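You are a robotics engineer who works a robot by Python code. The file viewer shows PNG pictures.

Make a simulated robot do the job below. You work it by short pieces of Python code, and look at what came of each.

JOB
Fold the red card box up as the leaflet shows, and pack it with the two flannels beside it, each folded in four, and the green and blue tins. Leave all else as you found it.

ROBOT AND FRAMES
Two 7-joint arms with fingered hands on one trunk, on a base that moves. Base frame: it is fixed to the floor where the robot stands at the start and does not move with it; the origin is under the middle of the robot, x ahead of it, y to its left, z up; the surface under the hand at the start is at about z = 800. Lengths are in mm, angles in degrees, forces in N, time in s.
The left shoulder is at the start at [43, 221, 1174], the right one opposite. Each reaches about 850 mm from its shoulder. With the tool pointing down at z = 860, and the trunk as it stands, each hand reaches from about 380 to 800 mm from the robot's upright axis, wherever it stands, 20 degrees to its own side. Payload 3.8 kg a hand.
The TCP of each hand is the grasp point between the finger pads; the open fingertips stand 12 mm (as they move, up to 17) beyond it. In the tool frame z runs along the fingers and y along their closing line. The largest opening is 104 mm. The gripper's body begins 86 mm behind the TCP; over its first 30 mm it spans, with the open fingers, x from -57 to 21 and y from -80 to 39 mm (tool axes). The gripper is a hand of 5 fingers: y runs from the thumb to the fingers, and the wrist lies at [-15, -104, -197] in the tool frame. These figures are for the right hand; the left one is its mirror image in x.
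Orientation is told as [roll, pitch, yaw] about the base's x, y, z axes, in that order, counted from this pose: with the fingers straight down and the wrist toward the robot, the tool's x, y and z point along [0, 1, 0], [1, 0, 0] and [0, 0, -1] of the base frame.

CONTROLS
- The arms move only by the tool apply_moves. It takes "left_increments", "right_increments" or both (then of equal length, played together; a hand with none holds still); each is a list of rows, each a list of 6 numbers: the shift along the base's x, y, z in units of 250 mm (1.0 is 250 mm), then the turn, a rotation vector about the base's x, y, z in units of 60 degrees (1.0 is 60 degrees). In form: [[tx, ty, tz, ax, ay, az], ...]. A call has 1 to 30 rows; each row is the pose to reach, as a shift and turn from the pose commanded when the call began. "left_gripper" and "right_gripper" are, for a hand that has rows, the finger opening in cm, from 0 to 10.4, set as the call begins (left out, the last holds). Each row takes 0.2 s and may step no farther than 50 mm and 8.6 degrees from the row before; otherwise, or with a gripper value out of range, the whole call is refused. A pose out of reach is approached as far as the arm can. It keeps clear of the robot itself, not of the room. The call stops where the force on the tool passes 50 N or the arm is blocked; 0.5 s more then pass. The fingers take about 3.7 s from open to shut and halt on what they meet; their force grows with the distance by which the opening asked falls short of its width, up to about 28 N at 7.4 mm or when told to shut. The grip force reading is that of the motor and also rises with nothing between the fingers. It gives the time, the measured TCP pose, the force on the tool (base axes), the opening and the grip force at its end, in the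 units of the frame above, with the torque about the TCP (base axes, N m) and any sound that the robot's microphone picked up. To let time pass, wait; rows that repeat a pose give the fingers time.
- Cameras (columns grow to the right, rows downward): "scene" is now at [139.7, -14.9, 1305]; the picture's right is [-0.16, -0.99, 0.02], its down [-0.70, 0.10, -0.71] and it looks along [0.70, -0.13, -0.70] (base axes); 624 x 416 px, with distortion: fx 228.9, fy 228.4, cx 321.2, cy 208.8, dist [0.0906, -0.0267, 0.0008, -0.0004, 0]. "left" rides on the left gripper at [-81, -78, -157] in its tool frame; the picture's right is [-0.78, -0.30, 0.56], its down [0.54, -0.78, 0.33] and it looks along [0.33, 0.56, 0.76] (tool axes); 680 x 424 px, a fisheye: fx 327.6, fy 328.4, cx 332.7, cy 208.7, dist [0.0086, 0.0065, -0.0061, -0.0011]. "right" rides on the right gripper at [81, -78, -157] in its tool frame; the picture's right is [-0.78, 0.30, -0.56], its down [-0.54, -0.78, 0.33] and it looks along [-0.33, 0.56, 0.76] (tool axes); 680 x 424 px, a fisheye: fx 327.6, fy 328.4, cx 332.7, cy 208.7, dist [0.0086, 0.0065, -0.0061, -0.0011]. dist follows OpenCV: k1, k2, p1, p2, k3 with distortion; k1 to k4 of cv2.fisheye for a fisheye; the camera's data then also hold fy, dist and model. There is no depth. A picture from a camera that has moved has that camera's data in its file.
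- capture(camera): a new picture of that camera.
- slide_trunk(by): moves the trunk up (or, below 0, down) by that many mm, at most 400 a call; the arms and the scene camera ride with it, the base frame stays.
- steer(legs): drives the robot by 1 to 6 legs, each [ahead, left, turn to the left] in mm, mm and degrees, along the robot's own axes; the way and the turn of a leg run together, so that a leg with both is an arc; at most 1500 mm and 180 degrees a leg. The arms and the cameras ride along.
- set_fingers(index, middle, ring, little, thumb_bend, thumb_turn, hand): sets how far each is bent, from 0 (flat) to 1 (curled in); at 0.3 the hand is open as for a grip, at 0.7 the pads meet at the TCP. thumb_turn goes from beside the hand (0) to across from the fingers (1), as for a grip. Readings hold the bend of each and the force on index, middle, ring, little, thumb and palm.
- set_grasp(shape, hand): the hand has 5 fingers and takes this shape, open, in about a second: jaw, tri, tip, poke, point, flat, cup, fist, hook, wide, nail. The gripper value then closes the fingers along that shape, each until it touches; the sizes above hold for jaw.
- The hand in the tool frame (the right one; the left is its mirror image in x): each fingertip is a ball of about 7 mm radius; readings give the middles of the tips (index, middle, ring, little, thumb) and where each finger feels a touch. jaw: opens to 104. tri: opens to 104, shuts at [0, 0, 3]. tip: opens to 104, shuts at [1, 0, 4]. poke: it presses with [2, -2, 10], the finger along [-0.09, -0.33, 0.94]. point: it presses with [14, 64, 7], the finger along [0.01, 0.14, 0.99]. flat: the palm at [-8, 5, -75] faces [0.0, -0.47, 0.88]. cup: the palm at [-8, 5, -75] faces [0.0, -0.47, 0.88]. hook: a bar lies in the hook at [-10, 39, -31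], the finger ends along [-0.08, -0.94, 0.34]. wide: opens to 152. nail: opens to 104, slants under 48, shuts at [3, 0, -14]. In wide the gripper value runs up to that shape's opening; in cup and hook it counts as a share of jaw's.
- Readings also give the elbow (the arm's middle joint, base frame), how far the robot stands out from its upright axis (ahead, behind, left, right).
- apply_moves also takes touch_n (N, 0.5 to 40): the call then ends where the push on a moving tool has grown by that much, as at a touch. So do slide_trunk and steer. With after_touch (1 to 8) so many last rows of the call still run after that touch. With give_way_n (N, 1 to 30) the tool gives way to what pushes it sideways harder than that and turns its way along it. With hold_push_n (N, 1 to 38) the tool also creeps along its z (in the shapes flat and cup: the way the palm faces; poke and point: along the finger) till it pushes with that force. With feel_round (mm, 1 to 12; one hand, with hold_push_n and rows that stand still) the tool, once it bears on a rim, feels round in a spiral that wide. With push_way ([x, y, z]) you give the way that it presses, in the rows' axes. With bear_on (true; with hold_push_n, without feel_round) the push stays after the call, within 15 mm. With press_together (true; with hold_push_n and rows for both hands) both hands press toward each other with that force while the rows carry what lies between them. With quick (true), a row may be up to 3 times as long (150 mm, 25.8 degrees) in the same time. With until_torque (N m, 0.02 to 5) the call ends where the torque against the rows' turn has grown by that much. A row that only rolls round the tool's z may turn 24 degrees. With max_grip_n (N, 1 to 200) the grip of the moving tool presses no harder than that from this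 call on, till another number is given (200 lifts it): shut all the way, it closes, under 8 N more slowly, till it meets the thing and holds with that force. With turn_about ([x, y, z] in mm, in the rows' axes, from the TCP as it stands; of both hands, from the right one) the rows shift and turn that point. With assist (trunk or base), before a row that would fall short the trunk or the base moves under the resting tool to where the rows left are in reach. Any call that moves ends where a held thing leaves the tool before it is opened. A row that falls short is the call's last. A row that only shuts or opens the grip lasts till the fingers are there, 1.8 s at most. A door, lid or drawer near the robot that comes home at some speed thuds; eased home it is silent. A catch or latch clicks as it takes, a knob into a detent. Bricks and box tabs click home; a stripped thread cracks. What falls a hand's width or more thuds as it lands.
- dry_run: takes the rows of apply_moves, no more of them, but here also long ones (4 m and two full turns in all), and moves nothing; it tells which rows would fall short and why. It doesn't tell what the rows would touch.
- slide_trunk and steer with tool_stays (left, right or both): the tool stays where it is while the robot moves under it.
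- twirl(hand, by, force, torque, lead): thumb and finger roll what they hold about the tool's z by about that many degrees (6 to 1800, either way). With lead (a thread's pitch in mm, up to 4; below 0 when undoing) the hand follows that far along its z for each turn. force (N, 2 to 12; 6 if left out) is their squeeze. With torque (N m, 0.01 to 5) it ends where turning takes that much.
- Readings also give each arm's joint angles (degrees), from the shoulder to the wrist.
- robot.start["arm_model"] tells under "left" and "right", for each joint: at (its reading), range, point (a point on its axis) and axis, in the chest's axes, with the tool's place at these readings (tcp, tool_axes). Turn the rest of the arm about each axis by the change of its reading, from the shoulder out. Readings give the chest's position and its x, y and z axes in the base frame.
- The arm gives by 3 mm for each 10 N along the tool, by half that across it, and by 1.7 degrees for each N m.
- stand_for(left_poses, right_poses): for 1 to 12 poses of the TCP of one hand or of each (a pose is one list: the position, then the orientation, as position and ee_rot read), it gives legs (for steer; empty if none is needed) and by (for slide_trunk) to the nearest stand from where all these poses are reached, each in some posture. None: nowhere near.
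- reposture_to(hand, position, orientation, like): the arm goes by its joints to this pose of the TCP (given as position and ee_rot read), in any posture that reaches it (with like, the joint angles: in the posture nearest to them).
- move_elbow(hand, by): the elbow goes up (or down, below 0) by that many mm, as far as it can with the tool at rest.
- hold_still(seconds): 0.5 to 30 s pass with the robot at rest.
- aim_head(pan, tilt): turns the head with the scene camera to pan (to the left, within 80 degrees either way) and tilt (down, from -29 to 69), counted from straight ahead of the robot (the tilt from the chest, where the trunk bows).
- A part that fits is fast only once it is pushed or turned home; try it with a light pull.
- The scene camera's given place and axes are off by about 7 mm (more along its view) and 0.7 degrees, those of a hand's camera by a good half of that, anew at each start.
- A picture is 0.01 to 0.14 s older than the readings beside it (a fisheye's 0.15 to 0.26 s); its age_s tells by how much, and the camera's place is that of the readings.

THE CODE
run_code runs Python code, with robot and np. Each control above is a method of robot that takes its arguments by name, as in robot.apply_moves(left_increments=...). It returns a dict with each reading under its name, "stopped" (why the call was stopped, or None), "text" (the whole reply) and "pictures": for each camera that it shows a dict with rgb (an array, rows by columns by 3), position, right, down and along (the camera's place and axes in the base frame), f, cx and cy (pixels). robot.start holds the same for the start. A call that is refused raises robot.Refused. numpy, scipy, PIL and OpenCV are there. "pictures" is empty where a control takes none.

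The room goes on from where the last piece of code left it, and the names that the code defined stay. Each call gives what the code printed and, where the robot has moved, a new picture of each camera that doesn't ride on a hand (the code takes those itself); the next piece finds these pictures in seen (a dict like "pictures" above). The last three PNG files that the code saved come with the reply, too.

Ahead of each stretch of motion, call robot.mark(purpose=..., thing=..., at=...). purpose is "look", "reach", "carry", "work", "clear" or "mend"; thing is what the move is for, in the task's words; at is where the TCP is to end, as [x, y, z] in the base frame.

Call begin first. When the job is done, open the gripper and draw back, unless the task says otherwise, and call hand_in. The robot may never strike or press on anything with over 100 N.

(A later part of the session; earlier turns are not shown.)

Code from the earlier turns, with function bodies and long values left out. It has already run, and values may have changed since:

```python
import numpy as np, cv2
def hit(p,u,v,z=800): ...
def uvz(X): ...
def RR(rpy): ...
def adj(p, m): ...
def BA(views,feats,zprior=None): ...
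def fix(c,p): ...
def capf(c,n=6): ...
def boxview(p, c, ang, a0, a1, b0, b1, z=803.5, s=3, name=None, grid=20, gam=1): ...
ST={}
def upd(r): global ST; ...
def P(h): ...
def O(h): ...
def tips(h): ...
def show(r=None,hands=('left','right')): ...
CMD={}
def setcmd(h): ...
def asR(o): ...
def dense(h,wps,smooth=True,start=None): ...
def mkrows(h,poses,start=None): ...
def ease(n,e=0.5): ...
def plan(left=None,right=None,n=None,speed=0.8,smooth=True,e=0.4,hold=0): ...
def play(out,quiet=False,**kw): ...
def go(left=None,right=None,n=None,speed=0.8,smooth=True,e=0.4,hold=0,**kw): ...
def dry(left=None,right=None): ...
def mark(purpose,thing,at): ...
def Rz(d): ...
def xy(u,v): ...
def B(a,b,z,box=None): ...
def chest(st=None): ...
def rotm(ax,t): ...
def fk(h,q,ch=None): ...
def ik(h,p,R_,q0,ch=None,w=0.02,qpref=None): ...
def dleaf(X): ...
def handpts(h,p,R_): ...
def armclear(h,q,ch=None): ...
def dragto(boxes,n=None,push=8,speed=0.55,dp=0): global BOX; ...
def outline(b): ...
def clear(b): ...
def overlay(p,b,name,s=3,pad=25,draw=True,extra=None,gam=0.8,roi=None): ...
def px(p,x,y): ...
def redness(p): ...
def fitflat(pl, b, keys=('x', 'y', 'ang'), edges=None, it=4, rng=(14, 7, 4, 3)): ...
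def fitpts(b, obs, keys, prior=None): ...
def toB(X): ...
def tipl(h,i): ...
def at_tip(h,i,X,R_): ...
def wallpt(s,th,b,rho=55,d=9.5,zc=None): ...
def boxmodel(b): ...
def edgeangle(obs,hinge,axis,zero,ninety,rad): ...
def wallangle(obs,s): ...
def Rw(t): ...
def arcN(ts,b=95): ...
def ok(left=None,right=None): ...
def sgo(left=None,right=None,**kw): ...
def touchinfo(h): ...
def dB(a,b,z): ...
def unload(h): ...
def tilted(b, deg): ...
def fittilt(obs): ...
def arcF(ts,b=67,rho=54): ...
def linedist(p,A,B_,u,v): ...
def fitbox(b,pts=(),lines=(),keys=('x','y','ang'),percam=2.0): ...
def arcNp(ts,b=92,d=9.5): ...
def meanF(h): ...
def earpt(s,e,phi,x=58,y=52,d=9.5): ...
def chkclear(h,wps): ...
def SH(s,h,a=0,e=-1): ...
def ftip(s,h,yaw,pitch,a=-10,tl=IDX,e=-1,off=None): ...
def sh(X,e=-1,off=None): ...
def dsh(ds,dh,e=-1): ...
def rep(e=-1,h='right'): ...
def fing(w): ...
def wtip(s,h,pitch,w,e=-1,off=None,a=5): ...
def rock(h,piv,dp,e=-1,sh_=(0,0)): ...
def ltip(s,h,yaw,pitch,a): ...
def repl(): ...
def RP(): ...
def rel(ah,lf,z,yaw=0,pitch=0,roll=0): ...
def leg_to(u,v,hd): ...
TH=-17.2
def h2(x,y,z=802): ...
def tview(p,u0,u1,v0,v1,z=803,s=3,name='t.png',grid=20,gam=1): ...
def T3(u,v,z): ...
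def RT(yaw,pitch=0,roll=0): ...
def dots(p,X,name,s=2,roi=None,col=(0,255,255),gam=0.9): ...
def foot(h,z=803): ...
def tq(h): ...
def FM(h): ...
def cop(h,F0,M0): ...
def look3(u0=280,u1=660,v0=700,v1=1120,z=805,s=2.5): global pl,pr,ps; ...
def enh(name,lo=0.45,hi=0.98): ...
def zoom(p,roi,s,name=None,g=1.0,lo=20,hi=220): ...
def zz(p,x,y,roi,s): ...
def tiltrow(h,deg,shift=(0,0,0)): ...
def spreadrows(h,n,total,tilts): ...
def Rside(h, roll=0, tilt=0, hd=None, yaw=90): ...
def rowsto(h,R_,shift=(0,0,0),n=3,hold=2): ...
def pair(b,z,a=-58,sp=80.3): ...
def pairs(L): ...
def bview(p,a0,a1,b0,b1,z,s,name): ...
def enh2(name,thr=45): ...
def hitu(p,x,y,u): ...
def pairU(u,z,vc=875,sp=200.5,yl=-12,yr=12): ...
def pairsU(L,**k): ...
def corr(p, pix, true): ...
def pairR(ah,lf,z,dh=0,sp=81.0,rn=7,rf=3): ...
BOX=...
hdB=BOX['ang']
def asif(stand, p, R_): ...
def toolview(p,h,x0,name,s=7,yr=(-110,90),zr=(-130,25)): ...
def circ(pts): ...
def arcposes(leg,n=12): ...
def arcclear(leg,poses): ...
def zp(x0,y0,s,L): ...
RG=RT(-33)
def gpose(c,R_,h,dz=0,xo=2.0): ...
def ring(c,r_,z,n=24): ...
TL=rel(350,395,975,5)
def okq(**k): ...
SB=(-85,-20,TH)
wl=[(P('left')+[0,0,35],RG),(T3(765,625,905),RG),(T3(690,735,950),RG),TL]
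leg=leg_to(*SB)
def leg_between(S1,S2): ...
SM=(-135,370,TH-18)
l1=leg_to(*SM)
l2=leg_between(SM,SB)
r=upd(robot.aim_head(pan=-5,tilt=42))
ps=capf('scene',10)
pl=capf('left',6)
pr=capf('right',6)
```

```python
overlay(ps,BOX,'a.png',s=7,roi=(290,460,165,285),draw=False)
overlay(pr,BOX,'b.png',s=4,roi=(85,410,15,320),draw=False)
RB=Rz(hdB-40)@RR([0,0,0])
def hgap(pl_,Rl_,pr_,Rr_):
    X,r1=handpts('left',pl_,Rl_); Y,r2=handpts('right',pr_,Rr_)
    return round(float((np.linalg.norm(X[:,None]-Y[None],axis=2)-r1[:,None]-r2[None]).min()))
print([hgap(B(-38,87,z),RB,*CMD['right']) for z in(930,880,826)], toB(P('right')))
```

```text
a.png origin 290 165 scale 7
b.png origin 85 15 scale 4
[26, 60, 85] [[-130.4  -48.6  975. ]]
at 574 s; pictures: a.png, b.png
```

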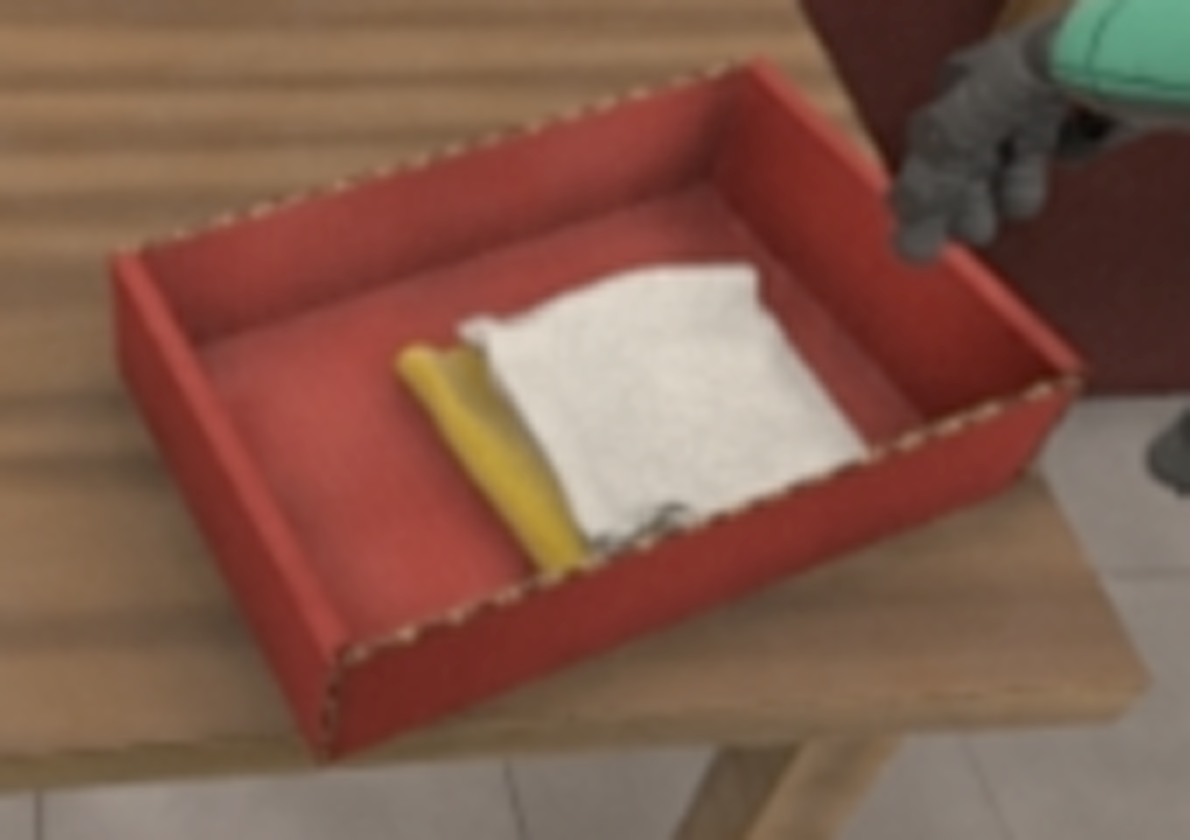

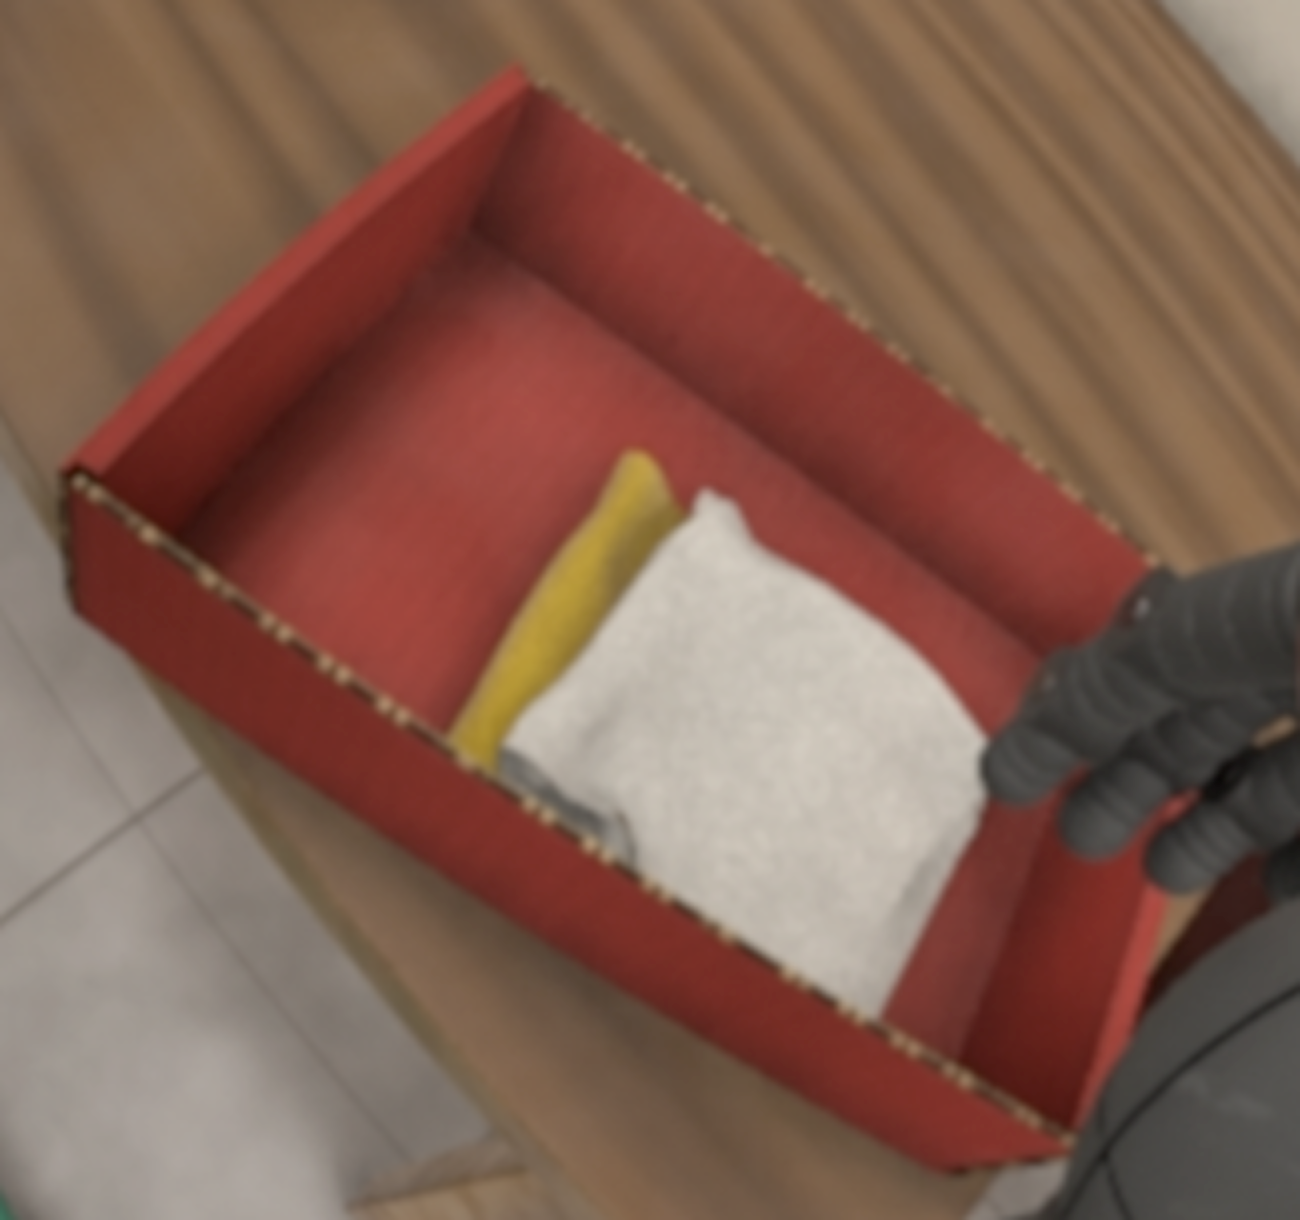

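```python
BOX=fitbox(BOX,[(('N',1),px(ps,343,658)),(('N',2),px(ps,1078,378)),(('F',1),px(ps,128,250)),(('F',2),px(ps,755,61)),(('N',0),px(ps,332,757)),(('N',3),px(ps,1030,470)),(('N',1),px(pr,76,483)),(('F',1),px(pr,530,78)),(('N',0),px(pr,80,612)),(('N',3),px(pr,945,1172))])
hdB=BOX['ang']; RB=Rz(hdB-40)@RR([0,0,0])
print('edge',uvz(hit(ps,*px(ps,0,765)[1:],803)),uvz(hit(ps,*px(ps,1150,685)[1:],803)),'corner',uvz(B(-91,143,803)),uvz(B(-91,-143,803)))
print('yellow',toB(hit(ps,*px(ps,398,370)[1:],808)),toB(hit(ps,*px(ps,535,565)[1:],808)))
wl=[rel(435,255,960,-8),rel(455,70,940,-18),gpose(B(-36,86,915),RB,'left')]
wr=[rel(430,-320,975,20)]
chkclear('left',wl); print(hgap(*wl[-1],*wr[-1]))
mark('carry','green tin',B(-36,86,826))
r=sgo(left=wl,right=wr,speed=0.75)
pl=capf('left',6); ps=capf('scene',6)
overlay(pl,BOX,'a.png',s=2,roi=(0,680,0,424),extra=ring(B(-36,86,806),23.5,806))
```

```text
{'x': 339.1, 'y': -307.5, 'ang': 1.1} off {'right': [-0.5, -0.1, -2.3], 'scene': [0.5, 0.1, -0.6]} res [ 0.9  0.1  1.8 -0.8 -0.7 -0.6  0.1 -1.3  0.3  0.3 -2.6  2.1 -0.3 -0.5  0.3 -1.6  0.8  1.2 -0.4  0.3]
edge [292.5  21.6 803. ] [ 290.2 -367.7  803. ] corner [283.5 -86.3 803. ] [ 373.4 -357.8  803. ]
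yellow [[ 45.2  44.7 808. ]] [[-54.7  42.1 808. ]]
leaflet clearance [(28, 249), (108, 232), (268, 201)]
79
t 577.3 stopped: None | base [-91.8, 5.7, -17.8] chest [-90.7, 6.9, 1179.1]
  left [299.9, -222.6, 914.8] [0.1, -0.1, -38.8] F [0.4, 0.6, -0.6] w 40.0 jaw ff [8.0, 4.6, 0.1, 0.0, 12.4, 0.1] elb [278.0, 173.3, 1049.1] q [69.2, 15.8, -75.8, 107.7, 33.2, -86.3, 62.2]
  right [220.2, -429.4, 975.0] [0.0, -0.3, 1.9] F [0.1, 0.1, 0.1] w 69.7 jaw ff [0.1, 0.1, 0.0, 0.0, 0.1, 0.1] elb [-164.8, -446.0, 998.1] q [7.0, 50.9, 16.6, 127.0, 61.9, -87.0, 2.6]
   > left_touch: [[-4.6, 22.3, 3.9], [10.2, 22.6, 4.3], -, -, [1.1, -25.9, 2.9]]
   > left joints allow a turn about the tool's z of: [170.0, -130.0]
   > right joints allow a turn about the tool's z of: [70.0, -190.0]
a.png origin 0 0 scale 2
at 577 s; pictures: scene, a.png
```

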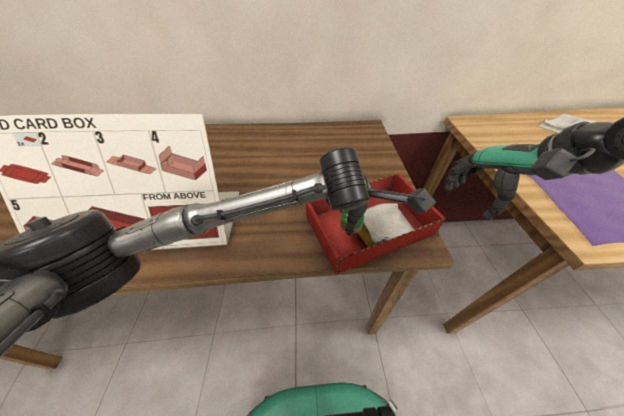

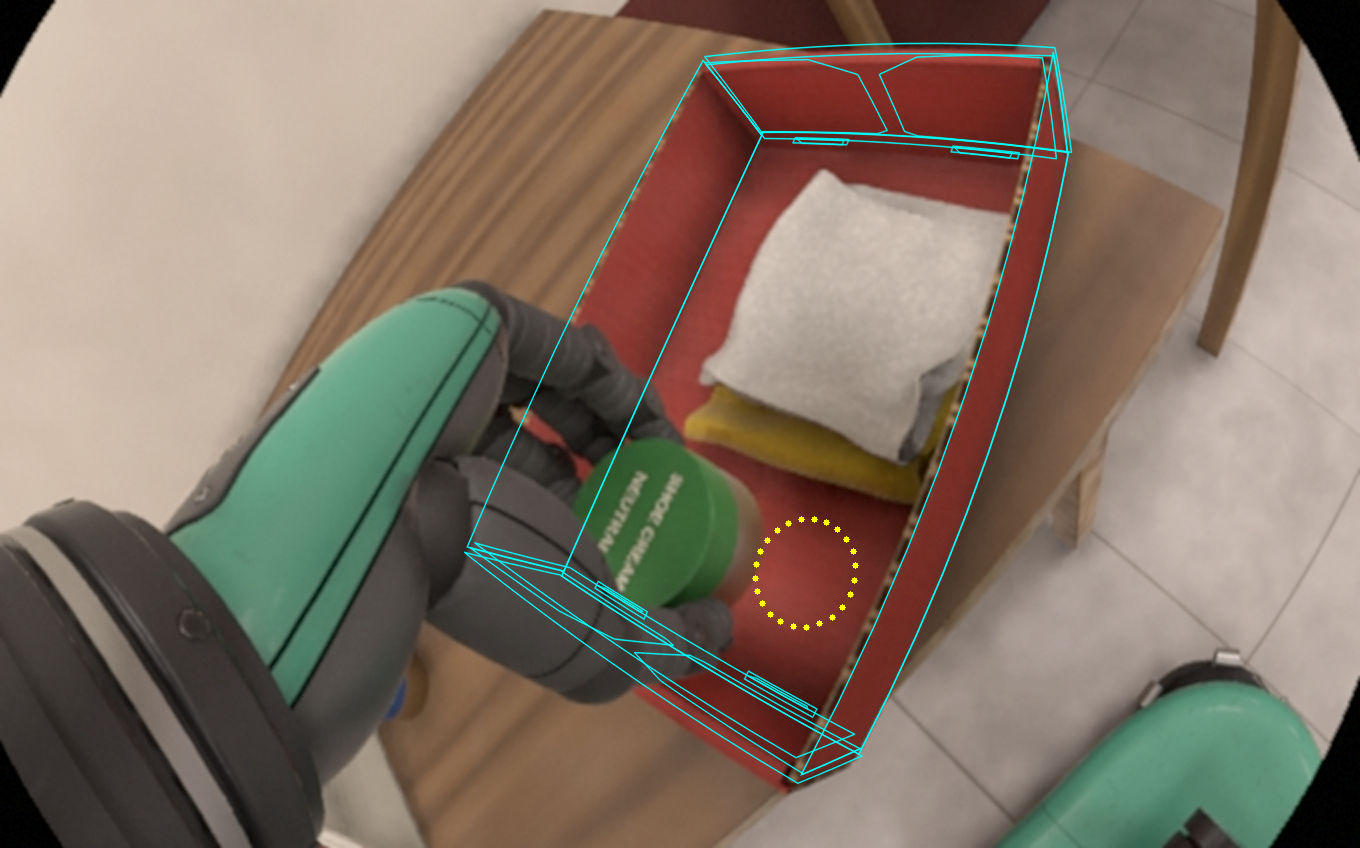

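```python
GB=(-37,88)
r=sgo(left=[gpose(B(*GB,880),RB,'left'),gpose(B(*GB,836),RB,'left')],speed=0.45)
r=play({'left':[gpose(B(*GB,z),RB,'left') for z in(833,830,828,826,824,822,820)]},touch_n=2.0)
pl=capf('left',6)
overlay(pl,BOX,'a.png',s=2,roi=(0,680,0,424),draw=False)
```

```text
t 578.7 stopped: None | base [-91.8, 5.7, -17.8] chest [-90.8, 6.4, 1179.1]
  left [299.7, -221.1, 835.2] [0.0, 0.0, -38.8] F [0.6, 0.7, -0.6] w 40.0 jaw ff [8.1, 4.7, 0.0, 0.0, 12.3, 0.0] elb [261.9, 183.0, 1016.8] q [62.3, 16.7, -80.9, 103.3, 25.0, -78.0, 63.6]
   > left_touch: [[-4.5, 23.0, 3.4], [9.5, 22.8, 4.5], -, -, [1.6, -24.5, 2.6]]
   > left joints allow a turn about the tool's z of: [160.0, -60.0]
t 580.4 stopped: stopped in row 6 (left hand): the force on the tool changed by as much as was asked; the commanded pose now lies on the row's line, as far along as the tool got | base [-91.8, 5.7, -17.8] chest [-90.9, 6.5, 1179.1]
  left [298.8, -221.8, 825.9] [0.0, -0.1, -38.8] F [0.5, 0.7, 0.3] w 40.0 jaw ff [8.2, 4.8, 0.0, 0.0, 12.3, 0.0] elb [261.1, 183.1, 1016.9] q [62.3, 16.6, -82.3, 102.5, 24.5, -76.6, 64.5]
   > left_touch: [[-5.0, 22.1, 3.6], [9.7, 22.6, 4.5], -, -, [0.8, -25.1, 3.3]]
   > left joints allow a turn about the tool's z of: [150.0, -120.0]
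   > stopped in row 6 (left hand): the force on the tool changed by as much as was asked; the commanded pose now lies on the row's line, as far along as the tool got
a.png origin 0 0 scale 2
at 580 s; pictures: scene, a.png
```

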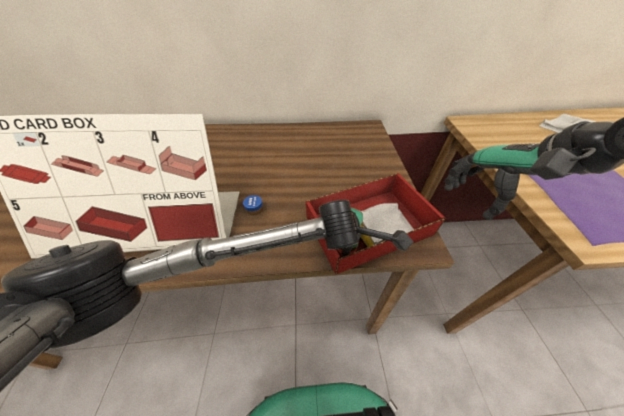

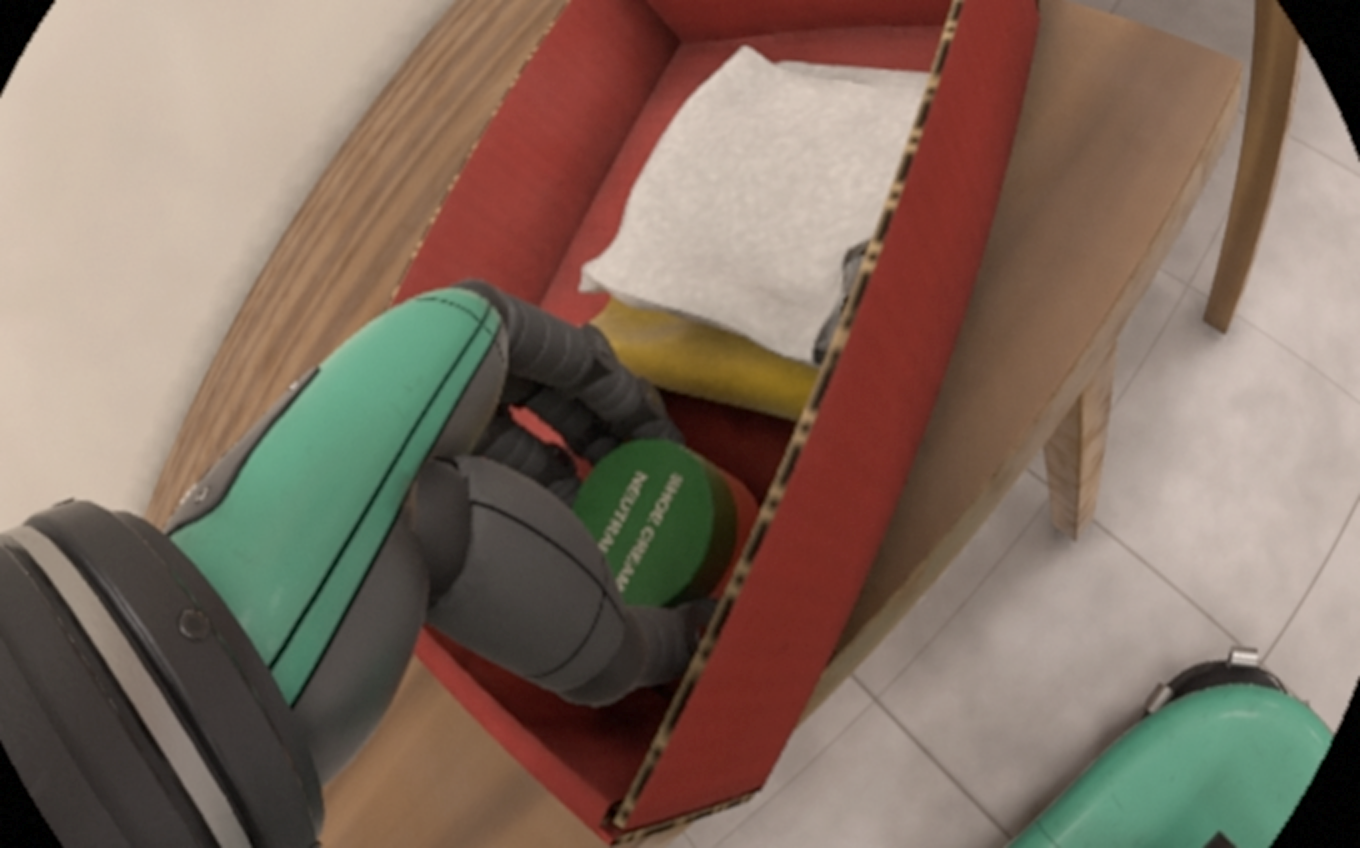

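```python
ps=capf('scene',12)
zoom(ps,(235,272,187,220),24,'a.png')
print('leaf',uvz(hit(ps,239,191,804)),uvz(hit(ps,226.6,244.3,804)))
```

```text
leaf [581.1 175.1 804. ] [387.8 178.2 804. ]
at 580 s; pictures: a.png
```

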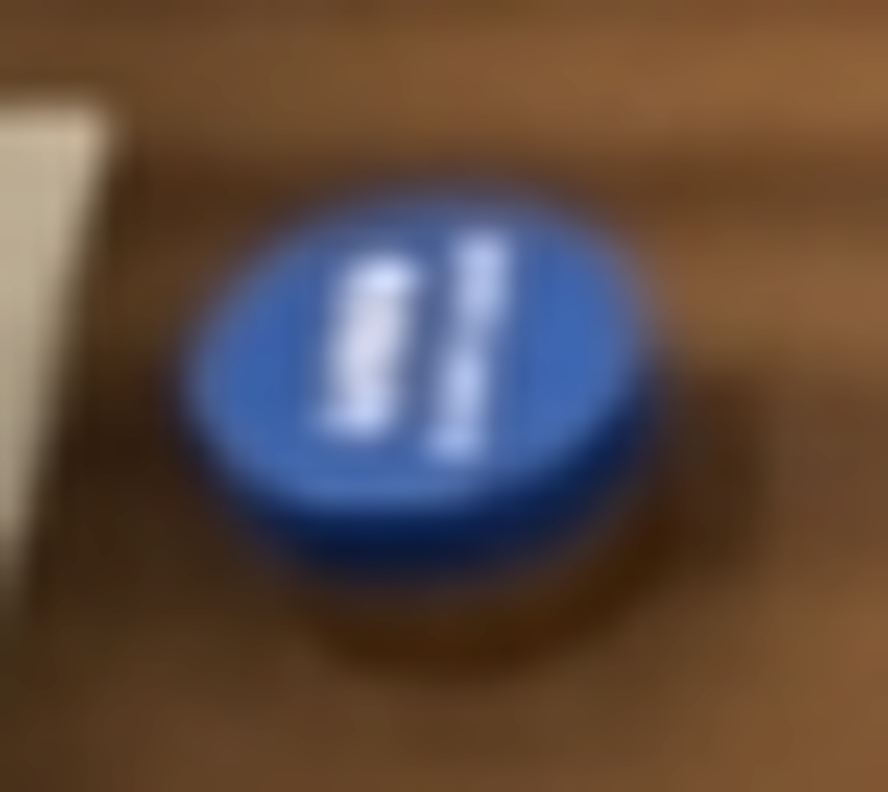

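```python
e=zp(235,187,24,[(185,385),(225,275),(320,205),(450,183),(580,215),(643,310),(615,415),(520,485),(390,512),(260,480)])
c,rr=circ(np.array([hit(ps,x,y,835) for x,y in e])); BL=np.array([*c,824]); print(uvz(BL),2*rr)
f=zp(235,187,24,[(300,600),(360,665),(470,690),(580,655),(660,570)]); c2,r2=circ(np.array([hit(ps,x,y,803) for x,y in f])); print(uvz(np.array([*c2,803])),2*r2)
RBl=RT(22)
pL=P('left')
wl=[(pL+[0,0,45],RB),(pL+[0,8,88],RB),rel(440,70,940,-18),rel(390,320,950,-5)]
wr=[rel(440,-300,975,20),rel(500,-190,955,22),(T3(490,20,925),RBl),gpose(BL,RBl,'right',48)]
pn=plan(wl,wr,speed=0.7)
print(len(pn['left']),[hgap(*a,*b) for a,b in zip(pn['left'],pn['right'])])
print([toB(a[0])[0].round().tolist() for a in pn['left'][:8]])
chkclear('left',wl); chkclear('right',wr+[gpose(BL,RBl,'right')]); print(ok(wl,wr+[gpose(BL,RBl,'right')]))
```

```text
[505.4 122.3 824. ] 52.73208610530398
[500.8 120.9 803. ] 42.78110509666313
16 [107, 73, 36, 18, 18, 27, 40, 55, 67, 74, 72, 72, 72, 74, 77, 81]
[[-39.0, 86.0, 847.0], [-39.0, 86.0, 872.0], [-38.0, 91.0, 904.0], [-37.0, 101.0, 919.0], [-28.0, 126.0, 927.0], [-13.0, 163.0, 933.0], [3.0, 206.0, 937.0], [15.0, 247.0, 940.0]]
leaflet clearance [(258, 197), (261, 199), (111, 243), (62, 284)]
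leaflet clearance [(474, 587), (358, 463), (127, 215), (36, 109), (37, 93)]
DRY right hand would fall short: row 4 (row 4: the arm would meet the other arm; short by 38.0 mm and 0.0 degrees; another posture of the arm reaches the last pose; with assist the robot looks for a place from which the rows are in reach)
right fingertips at the last pose, as now bent (base frame): [[561.0, -20.0, 821.0], [563.0, -37.0, 821.0], [564.0, -53.0, 825.0], [567.0, -69.0, 838.0], [475.0, -33.0, 821.0]]
False
at 580 s; pictures: scene
```

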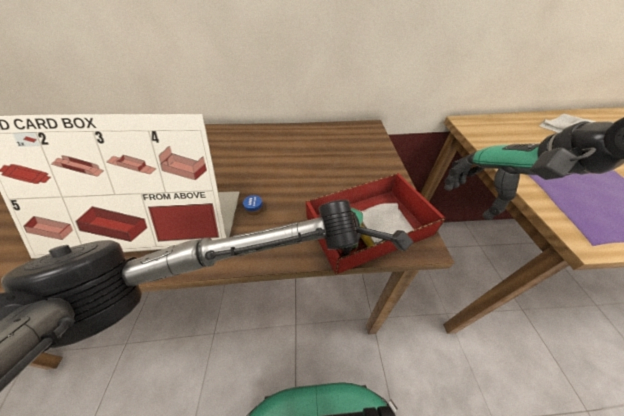

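```python
pn=plan(wl,wr,speed=0.7)
Ls=[CMD['left']]*3+pn['left']+[pn['left'][-1]]*3
Rs=[CMD['right']]*6+pn['right']
print([hgap(*a,*b) for a,b in zip(Ls,Rs)])
t=robot.dry_run(left_increments=mkrows('left',Ls),right_increments=mkrows('right',Rs))['text']; print(t[:200])
assert 'every row is in reach' in t
mark('clear','green tin',wl[-1][0])
r=play({'left':Ls[:6]},left_gripper=6.0)
mark('reach','blue tin',BL)
r=play({'left':Ls[6:],'right':Rs[6:]},right_gripper=7.4)
pr=capf('right',8); ps=capf('scene',6)
overlay(pr,BOX,'a.png',s=6,roi=(210,410,160,350),draw=False,extra=np.vstack([ring(BL,25,835),ring(BL,23.5,803)]))
overlay(pr,BOX,'b.png',s=2,roi=(0,680,0,424),draw=False)
```

```text
[135, 135, 135, 120, 103, 88, 73, 73, 85, 103, 117, 124, 129, 134, 139, 143, 147, 151, 147, 121, 99, 81]
every row is in reach
left fingertips at the last pose, as now bent (base frame): [[400.0, 176.0, 946.0], [408.0, 191.0, 946.0], [407.0, 208.0, 950.0], [416.0, 222.0, 962.0], [350.0, 203.0, 947.0]]
ri
t 583.1 stopped: None | base [-91.8, 5.7, -17.8] chest [-90.7, 6.4, 1178.6]
  left [299.1, -217.3, 903.3] [0.0, -0.1, -38.8] F [0.3, 0.5, -0.3] w 59.6 jaw ff [0.0, 0.1, 0.1, 0.0, 0.0, 0.0] elb [277.1, 180.1, 1044.0] q [68.0, 17.0, -76.5, 108.7, 32.0, -85.4, 62.6]
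   > left joints allow a turn about the tool's z of: [180.0, -120.0]
t 586.8 stopped: None | base [-91.8, 5.7, -17.8] chest [-90.9, 6.4, 1179.4]
  left [377.6, 191.6, 950.1] [0.0, 0.1, -22.7] F [0.5, 0.5, -0.4] w 59.6 jaw ff [0.0, 0.0, 0.0, 0.1, 0.1, 0.0] elb [75.8, 489.0, 1218.0] q [57.7, 104.9, -60.5, 138.6, 64.9, -47.8, 43.5]
  right [518.8, -29.6, 872.8] [0.2, -0.2, 4.5] F [-0.1, 0.0, 0.1] w 71.3 jaw ff [0.1, 0.0, 0.0, 0.0, 0.0, 0.0] elb [141.9, -237.1, 1049.2] q [67.7, -7.0, -63.8, 58.2, 28.9, -66.1, 36.7]
   > left joints allow a turn about the tool's z of: [210.0, -70.0]
   > right joints allow a turn about the tool's z of: [40.0, -60.0]
a.png origin 210 160 scale 6
b.png origin 0 0 scale 2
at 587 s; pictures: scene, a.png, b.png
```

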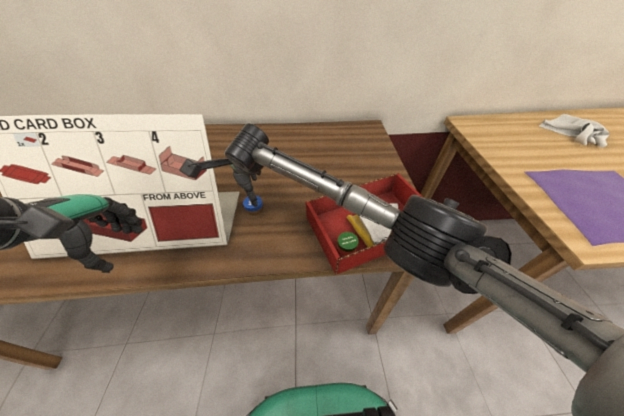

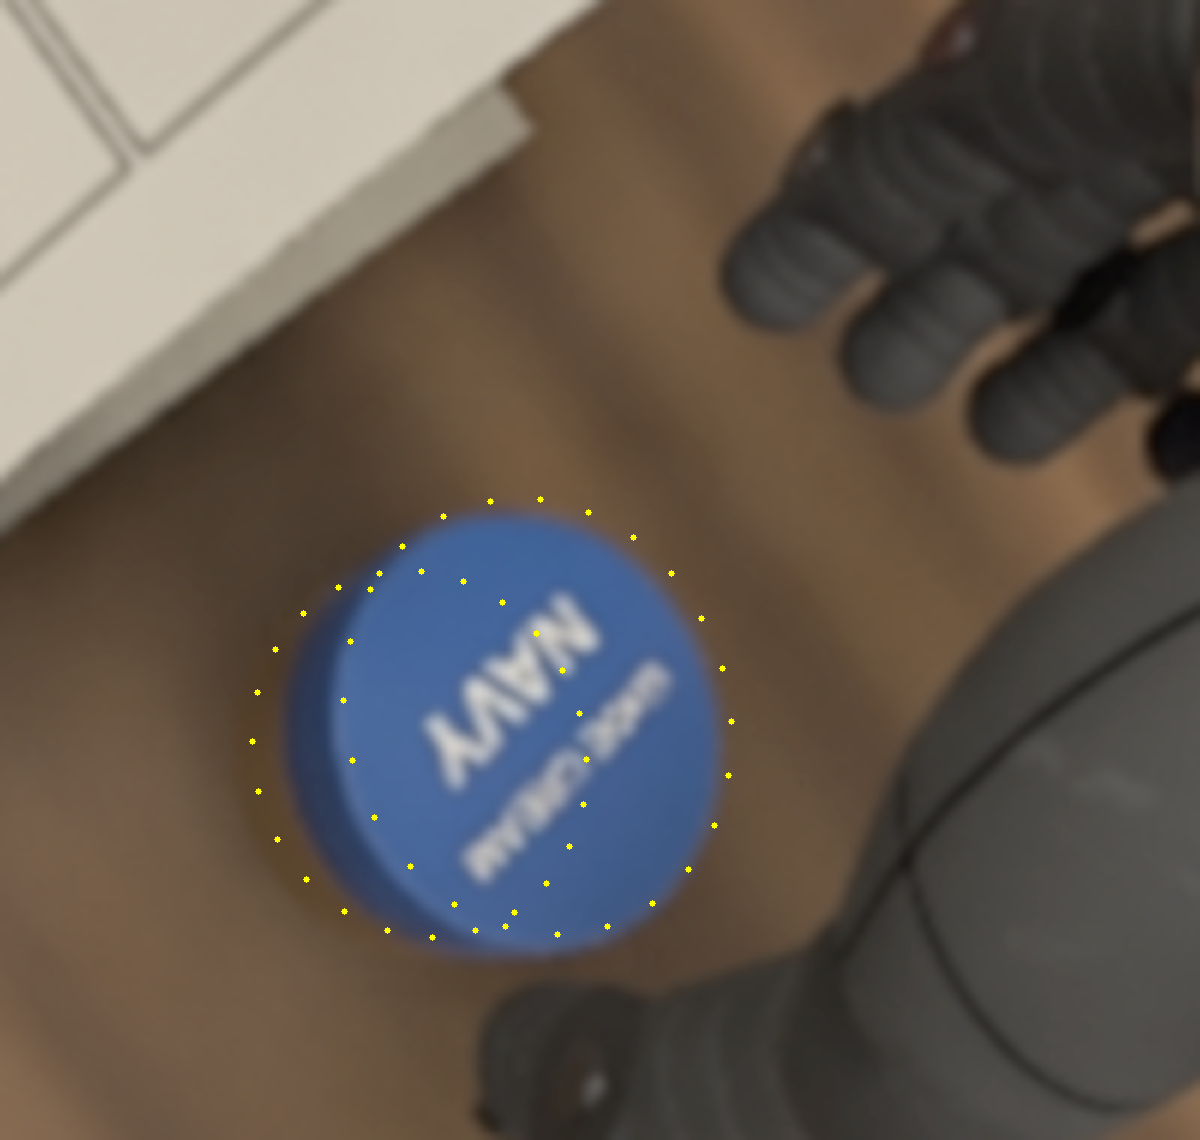

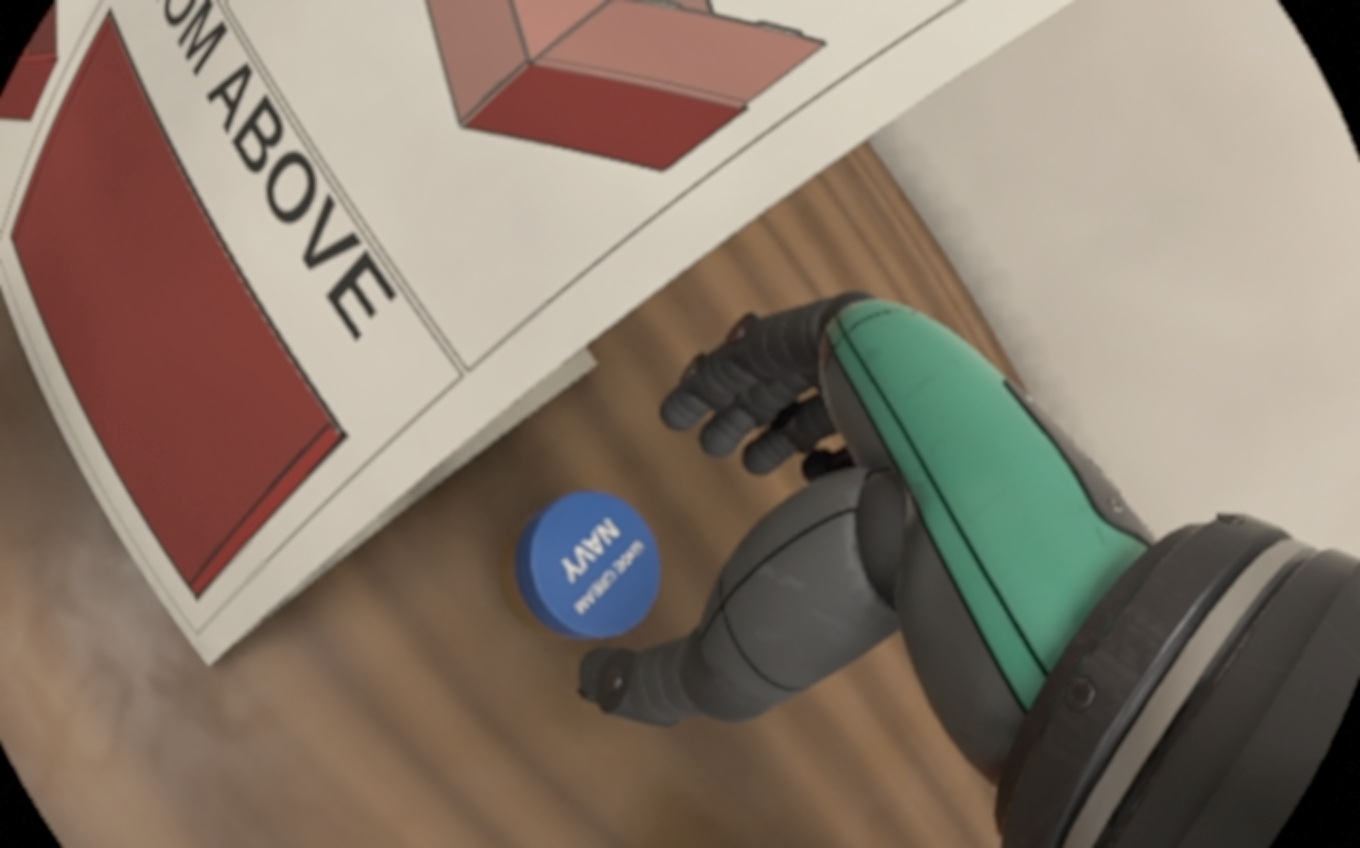

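```python
e=zp(210,160,6,[(333,715),(360,600),(420,535),(510,512),(610,545),(690,635),(720,745),(690,865),(620,935),(540,953),(440,910),(365,820)])
c,rr=circ(np.array([hit(pr,x,y,835) for x,y in e])); BL=np.array([*c,825]); print(uvz(BL),2*rr)
r=sgo(right=[gpose(BL,RBl,'right',20),gpose(BL,RBl,'right')],speed=0.35,quiet=True)
r=go(right=[gpose(BL,RBl,'right')],n=2,hold=3,right_gripper=3.5,max_grip_n=14)
print(ST['right_fingertips'],ST['right_grasp_force'])
pr=capf('right',6); ps=capf('scene',8)
overlay(pr,BOX,'a.png',s=5,roi=(230,480,140,370),draw=False)
overlay(ps,BOX,'b.png',s=7,roi=(290,460,165,285),extra=ring(B(*GB,838),25,838))
```

```text
[503.1 122.1 825. ] 49.60258763015252
t 589.6 stopped: None | base [-91.8, 5.7, -17.8] chest [-90.7, 6.7, 1179.0]
  right [517.1, -29.5, 825.9] [0.2, -0.3, 4.4] F [-0.1, -0.1, 0.3] w 43.4 jaw ff [8.8, 3.4, 0.0, 0.1, 12.5, 0.1] elb [144.9, -243.3, 1055.8] q [70.7, -5.6, -77.2, 54.3, 36.0, -57.4, 43.4]
   > left_mean force: [0.56, 0.46, -0.38]
   > right_mean force: [0.02, -0.09, 0.22]
   > right_touch: [[5.2, 25.4, 3.5], [-9.0, 24.9, 3.1], -, -, [-0.1, -22.2, 3.2]]
   > right joints allow a turn about the tool's z of: [40.0, -50.0]
[[5.6, 30.3, 3.7], [-11.6, 28.9, 3.8], [-27.1, 24.2, -0.4], [-43.0, 25.5, -12.0], [0.0, -27.8, 2.4]] 13.8
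a.png origin 230 140 scale 5
b.png origin 290 165 scale 7
at 590 s; pictures: scene, a.png, b.png
```

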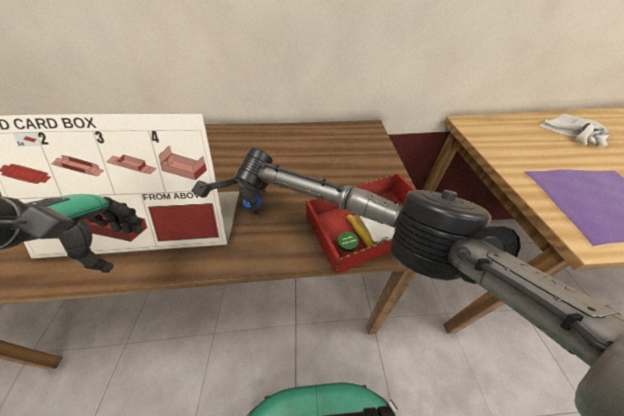

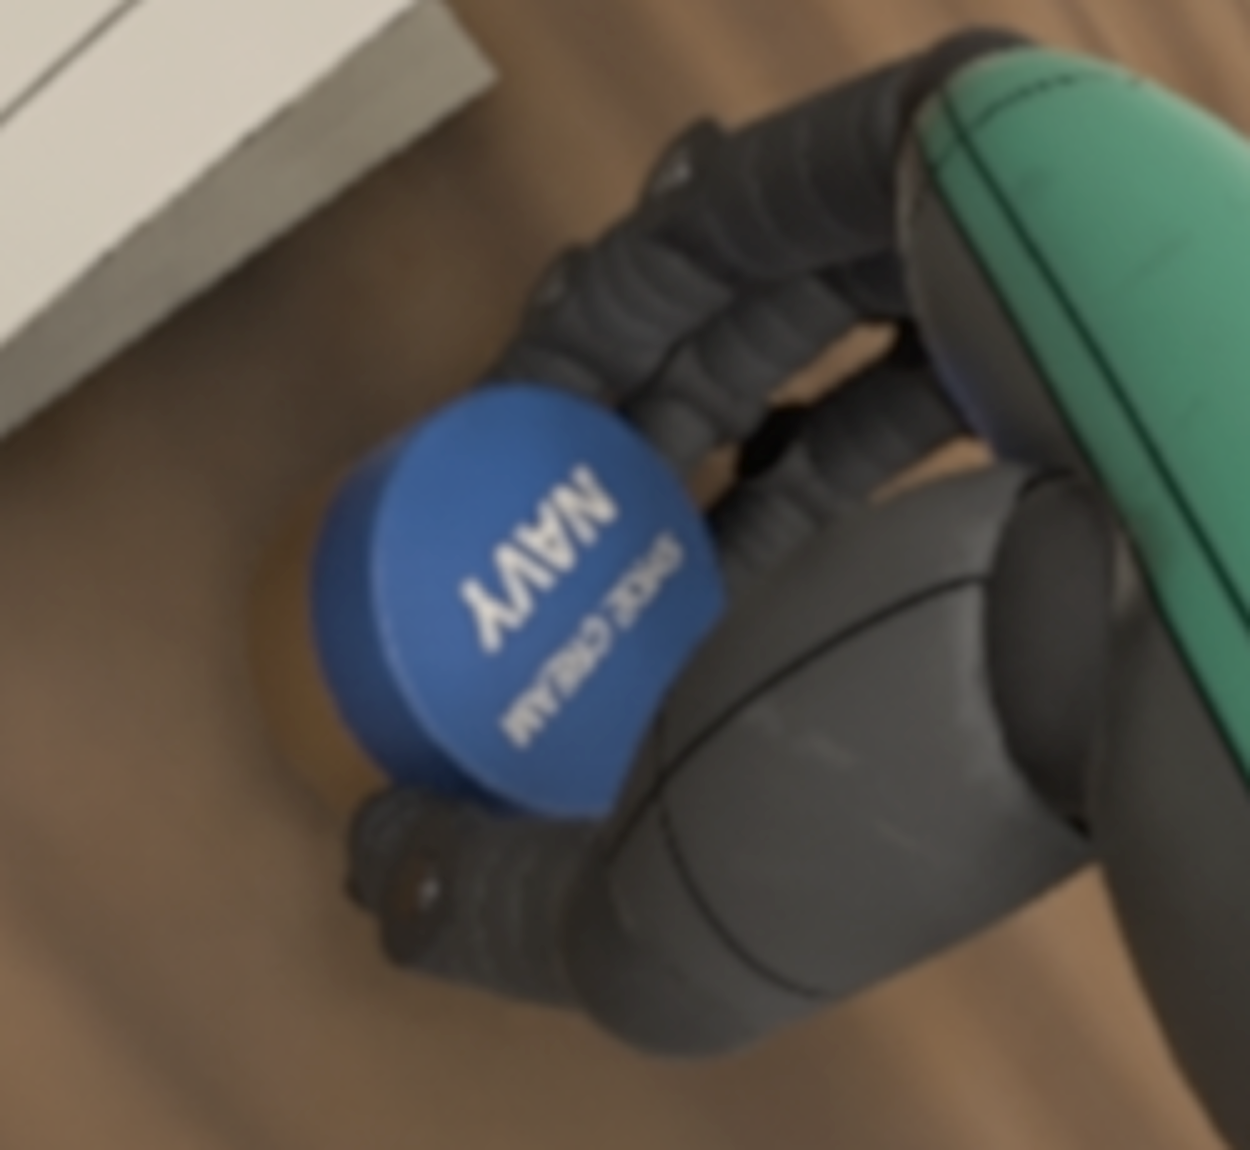

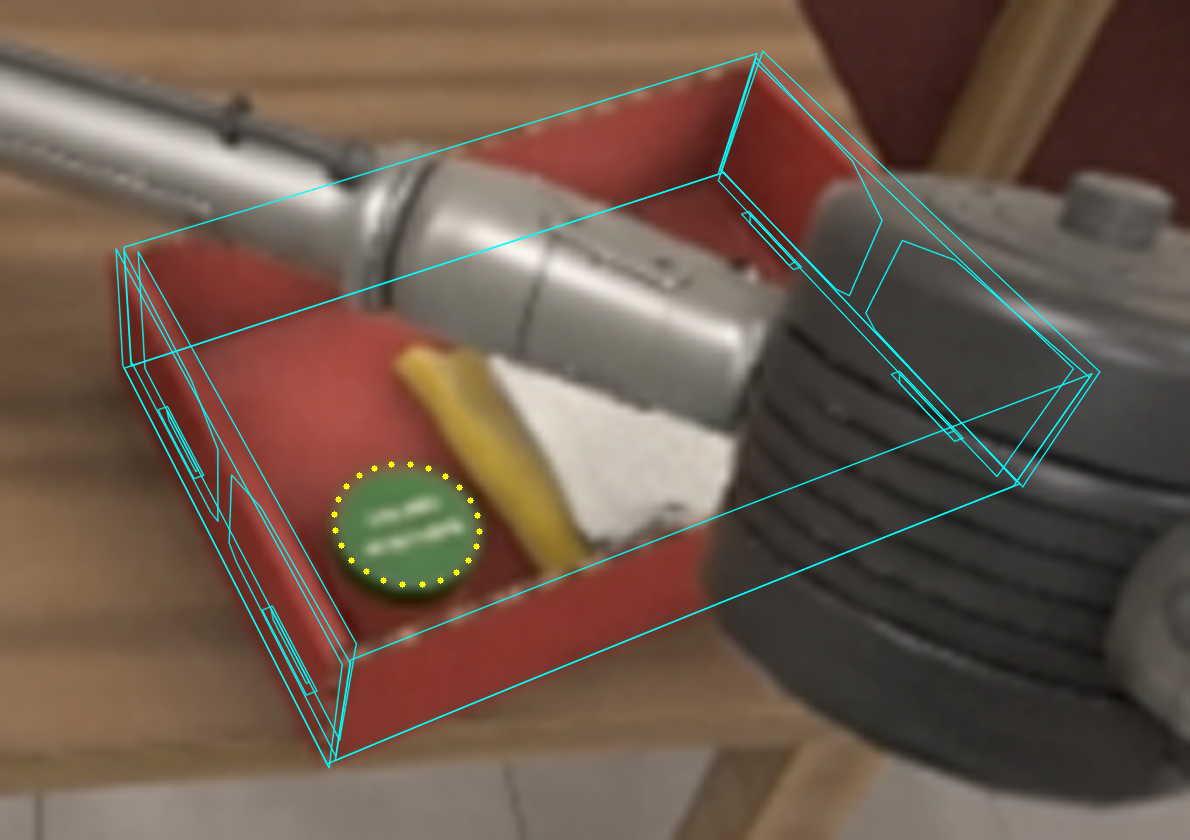

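```python
BB=(27,92); RBB=Rz(hdB-33)@RR([0,0,0])
p0=P('right')
wr=[(p0+Rz(TH)@np.array([-2,-6,32.]),RBl),(T3(480,60,905),RT(12)),(T3(440,-40,918),RT(-7)),gpose(B(*BB,905),RBB,'right')]
chkclear('right',wr); assert ok(right=wr+[gpose(B(*BB,826),RBB,'right')])
mark('carry','blue tin',B(*BB,828))
r=go(right=wr,speed=0.6)
pr=capf('right',8)
overlay(pr,BOX,'a.png',s=2,roi=(0,680,0,424),extra=np.vstack([ring(B(*BB,806),23.5,806),ring(B(*GB,838),25,838)]))
```

```text
leaflet clearance [(42, 110), (94, 174), (161, 254), (200, 297)]
t 592.1 stopped: None | base [-91.8, 5.7, -17.8] chest [-90.9, 6.6, 1179.2]
  right [365.5, -212.6, 905.7] [0.0, -0.6, -32.0] F [0.2, 0.0, -0.2] w 43.2 jaw ff [8.8, 3.5, 0.1, 0.0, 12.3, 0.0] elb [60.9, -424.9, 1077.9] q [72.9, 34.6, -77.5, 111.6, 34.0, -93.4, 84.9]
   > right_touch: [[4.7, 25.5, 4.4], [-8.8, 25.6, 3.1], -, -, [1.0, -22.9, 3.2]]
   > right joints allow a turn about the tool's z of: [100.0, -230.0]
a.png origin 0 0 scale 2
at 592 s; pictures: scene, a.png
```

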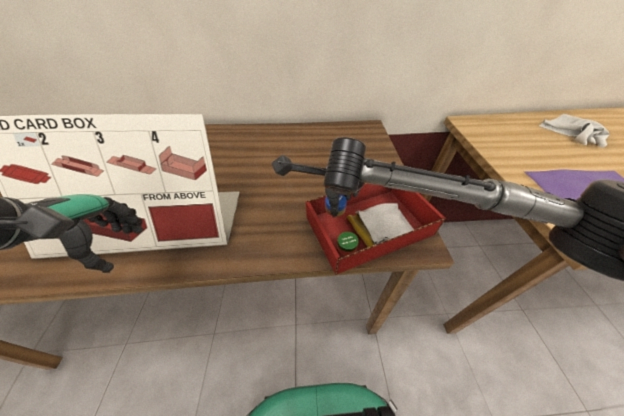

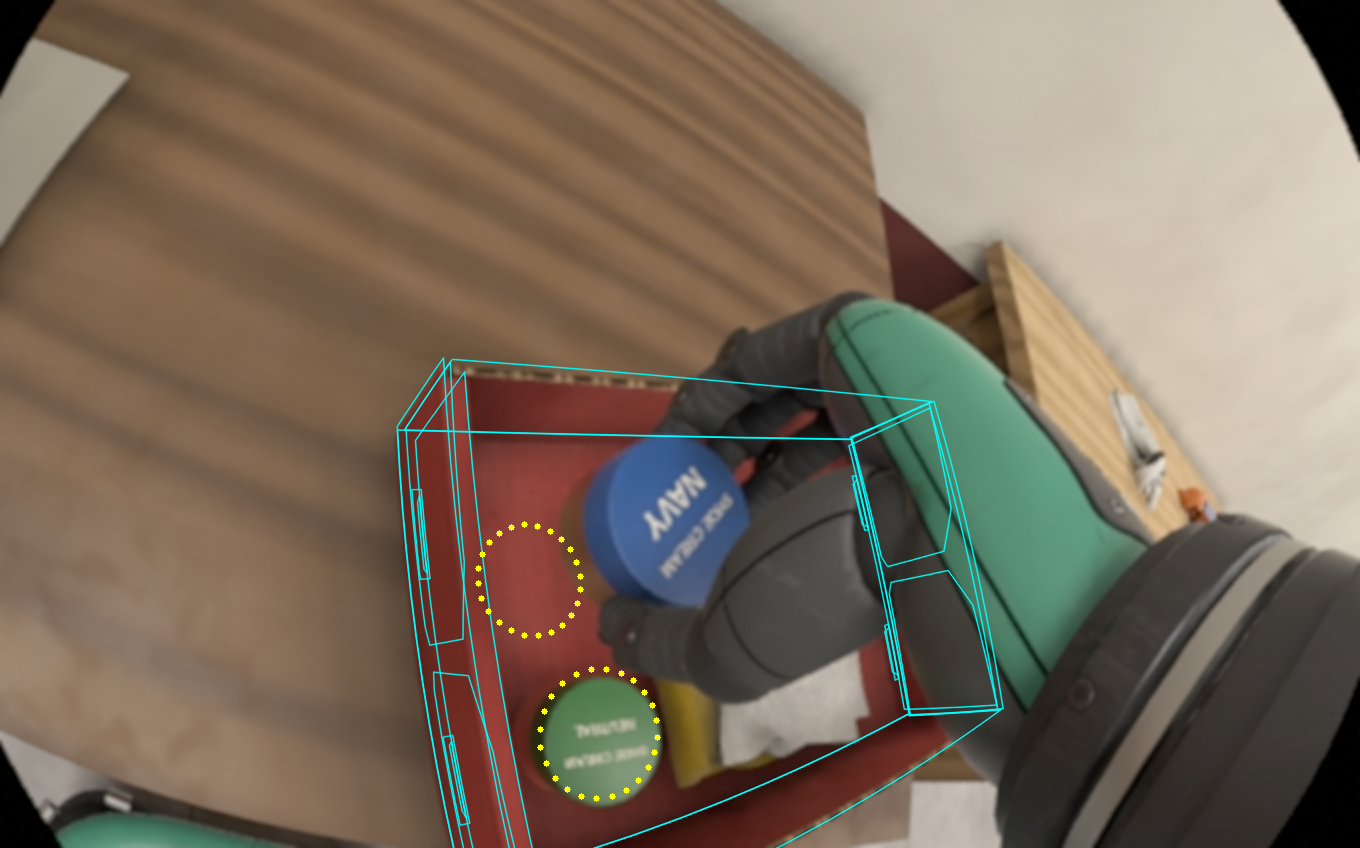

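```python
BB=(23,91)
r=sgo(right=[gpose(B(*BB,880),RBB,'right'),gpose(B(*BB,837),RBB,'right')],speed=0.4)
r=play({'right':[gpose(B(*BB,z),RBB,'right') for z in(834,831,829,827,825,823,821)]},touch_n=2.0)
pr=capf('right',6)
overlay(pr,BOX,'a.png',s=2,roi=(0,680,0,424),draw=False)
```

```text
t 593.3 stopped: None | base [-91.8, 5.7, -17.8] chest [-90.7, 6.6, 1179.2]
  right [361.5, -213.8, 836.7] [-0.2, -0.4, -32.1] F [0.1, 0.0, -0.3] w 43.2 jaw ff [8.8, 3.5, 0.0, 0.1, 12.3, 0.0] elb [50.0, -418.9, 1050.0] q [66.6, 34.3, -81.3, 108.1, 26.7, -87.2, 87.2]
   > right_touch: [[5.0, 26.4, 3.9], [-8.2, 24.6, 2.6], -, -, [1.0, -23.2, 2.9]]
   > right joints allow a turn about the tool's z of: [100.0, -230.0]
t 594.9 stopped: stopped in row 6 (right hand): the force on the tool changed by as much as was asked; the commanded pose now lies on the row's line, as far along as the tool got | base [-91.8, 5.7, -17.8] chest [-91.0, 6.7, 1179.3]
  right [362.6, -213.4, 829.1] [-0.1, -0.5, -32.1] F [0.0, -0.2, 1.7] w 41.8 jaw ff [8.8, 3.5, 0.0, 0.0, 12.2, 0.1] elb [50.0, -418.9, 1050.0] q [66.7, 34.1, -82.6, 107.1, 26.4, -86.0, 88.0]
   > right_touch: [[5.6, 26.4, 4.0], [-8.7, 25.1, 3.6], -, -, [0.3, -23.0, 2.3]]
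   > right joints allow a turn about the tool's z of: [100.0, -230.0]
   > stopped in row 6 (right hand): the force on the tool changed by as much as was asked; the commanded pose now lies on the row's line, as far along as the tool got
a.png origin 0 0 scale 2
at 595 s; pictures: scene, a.png
```

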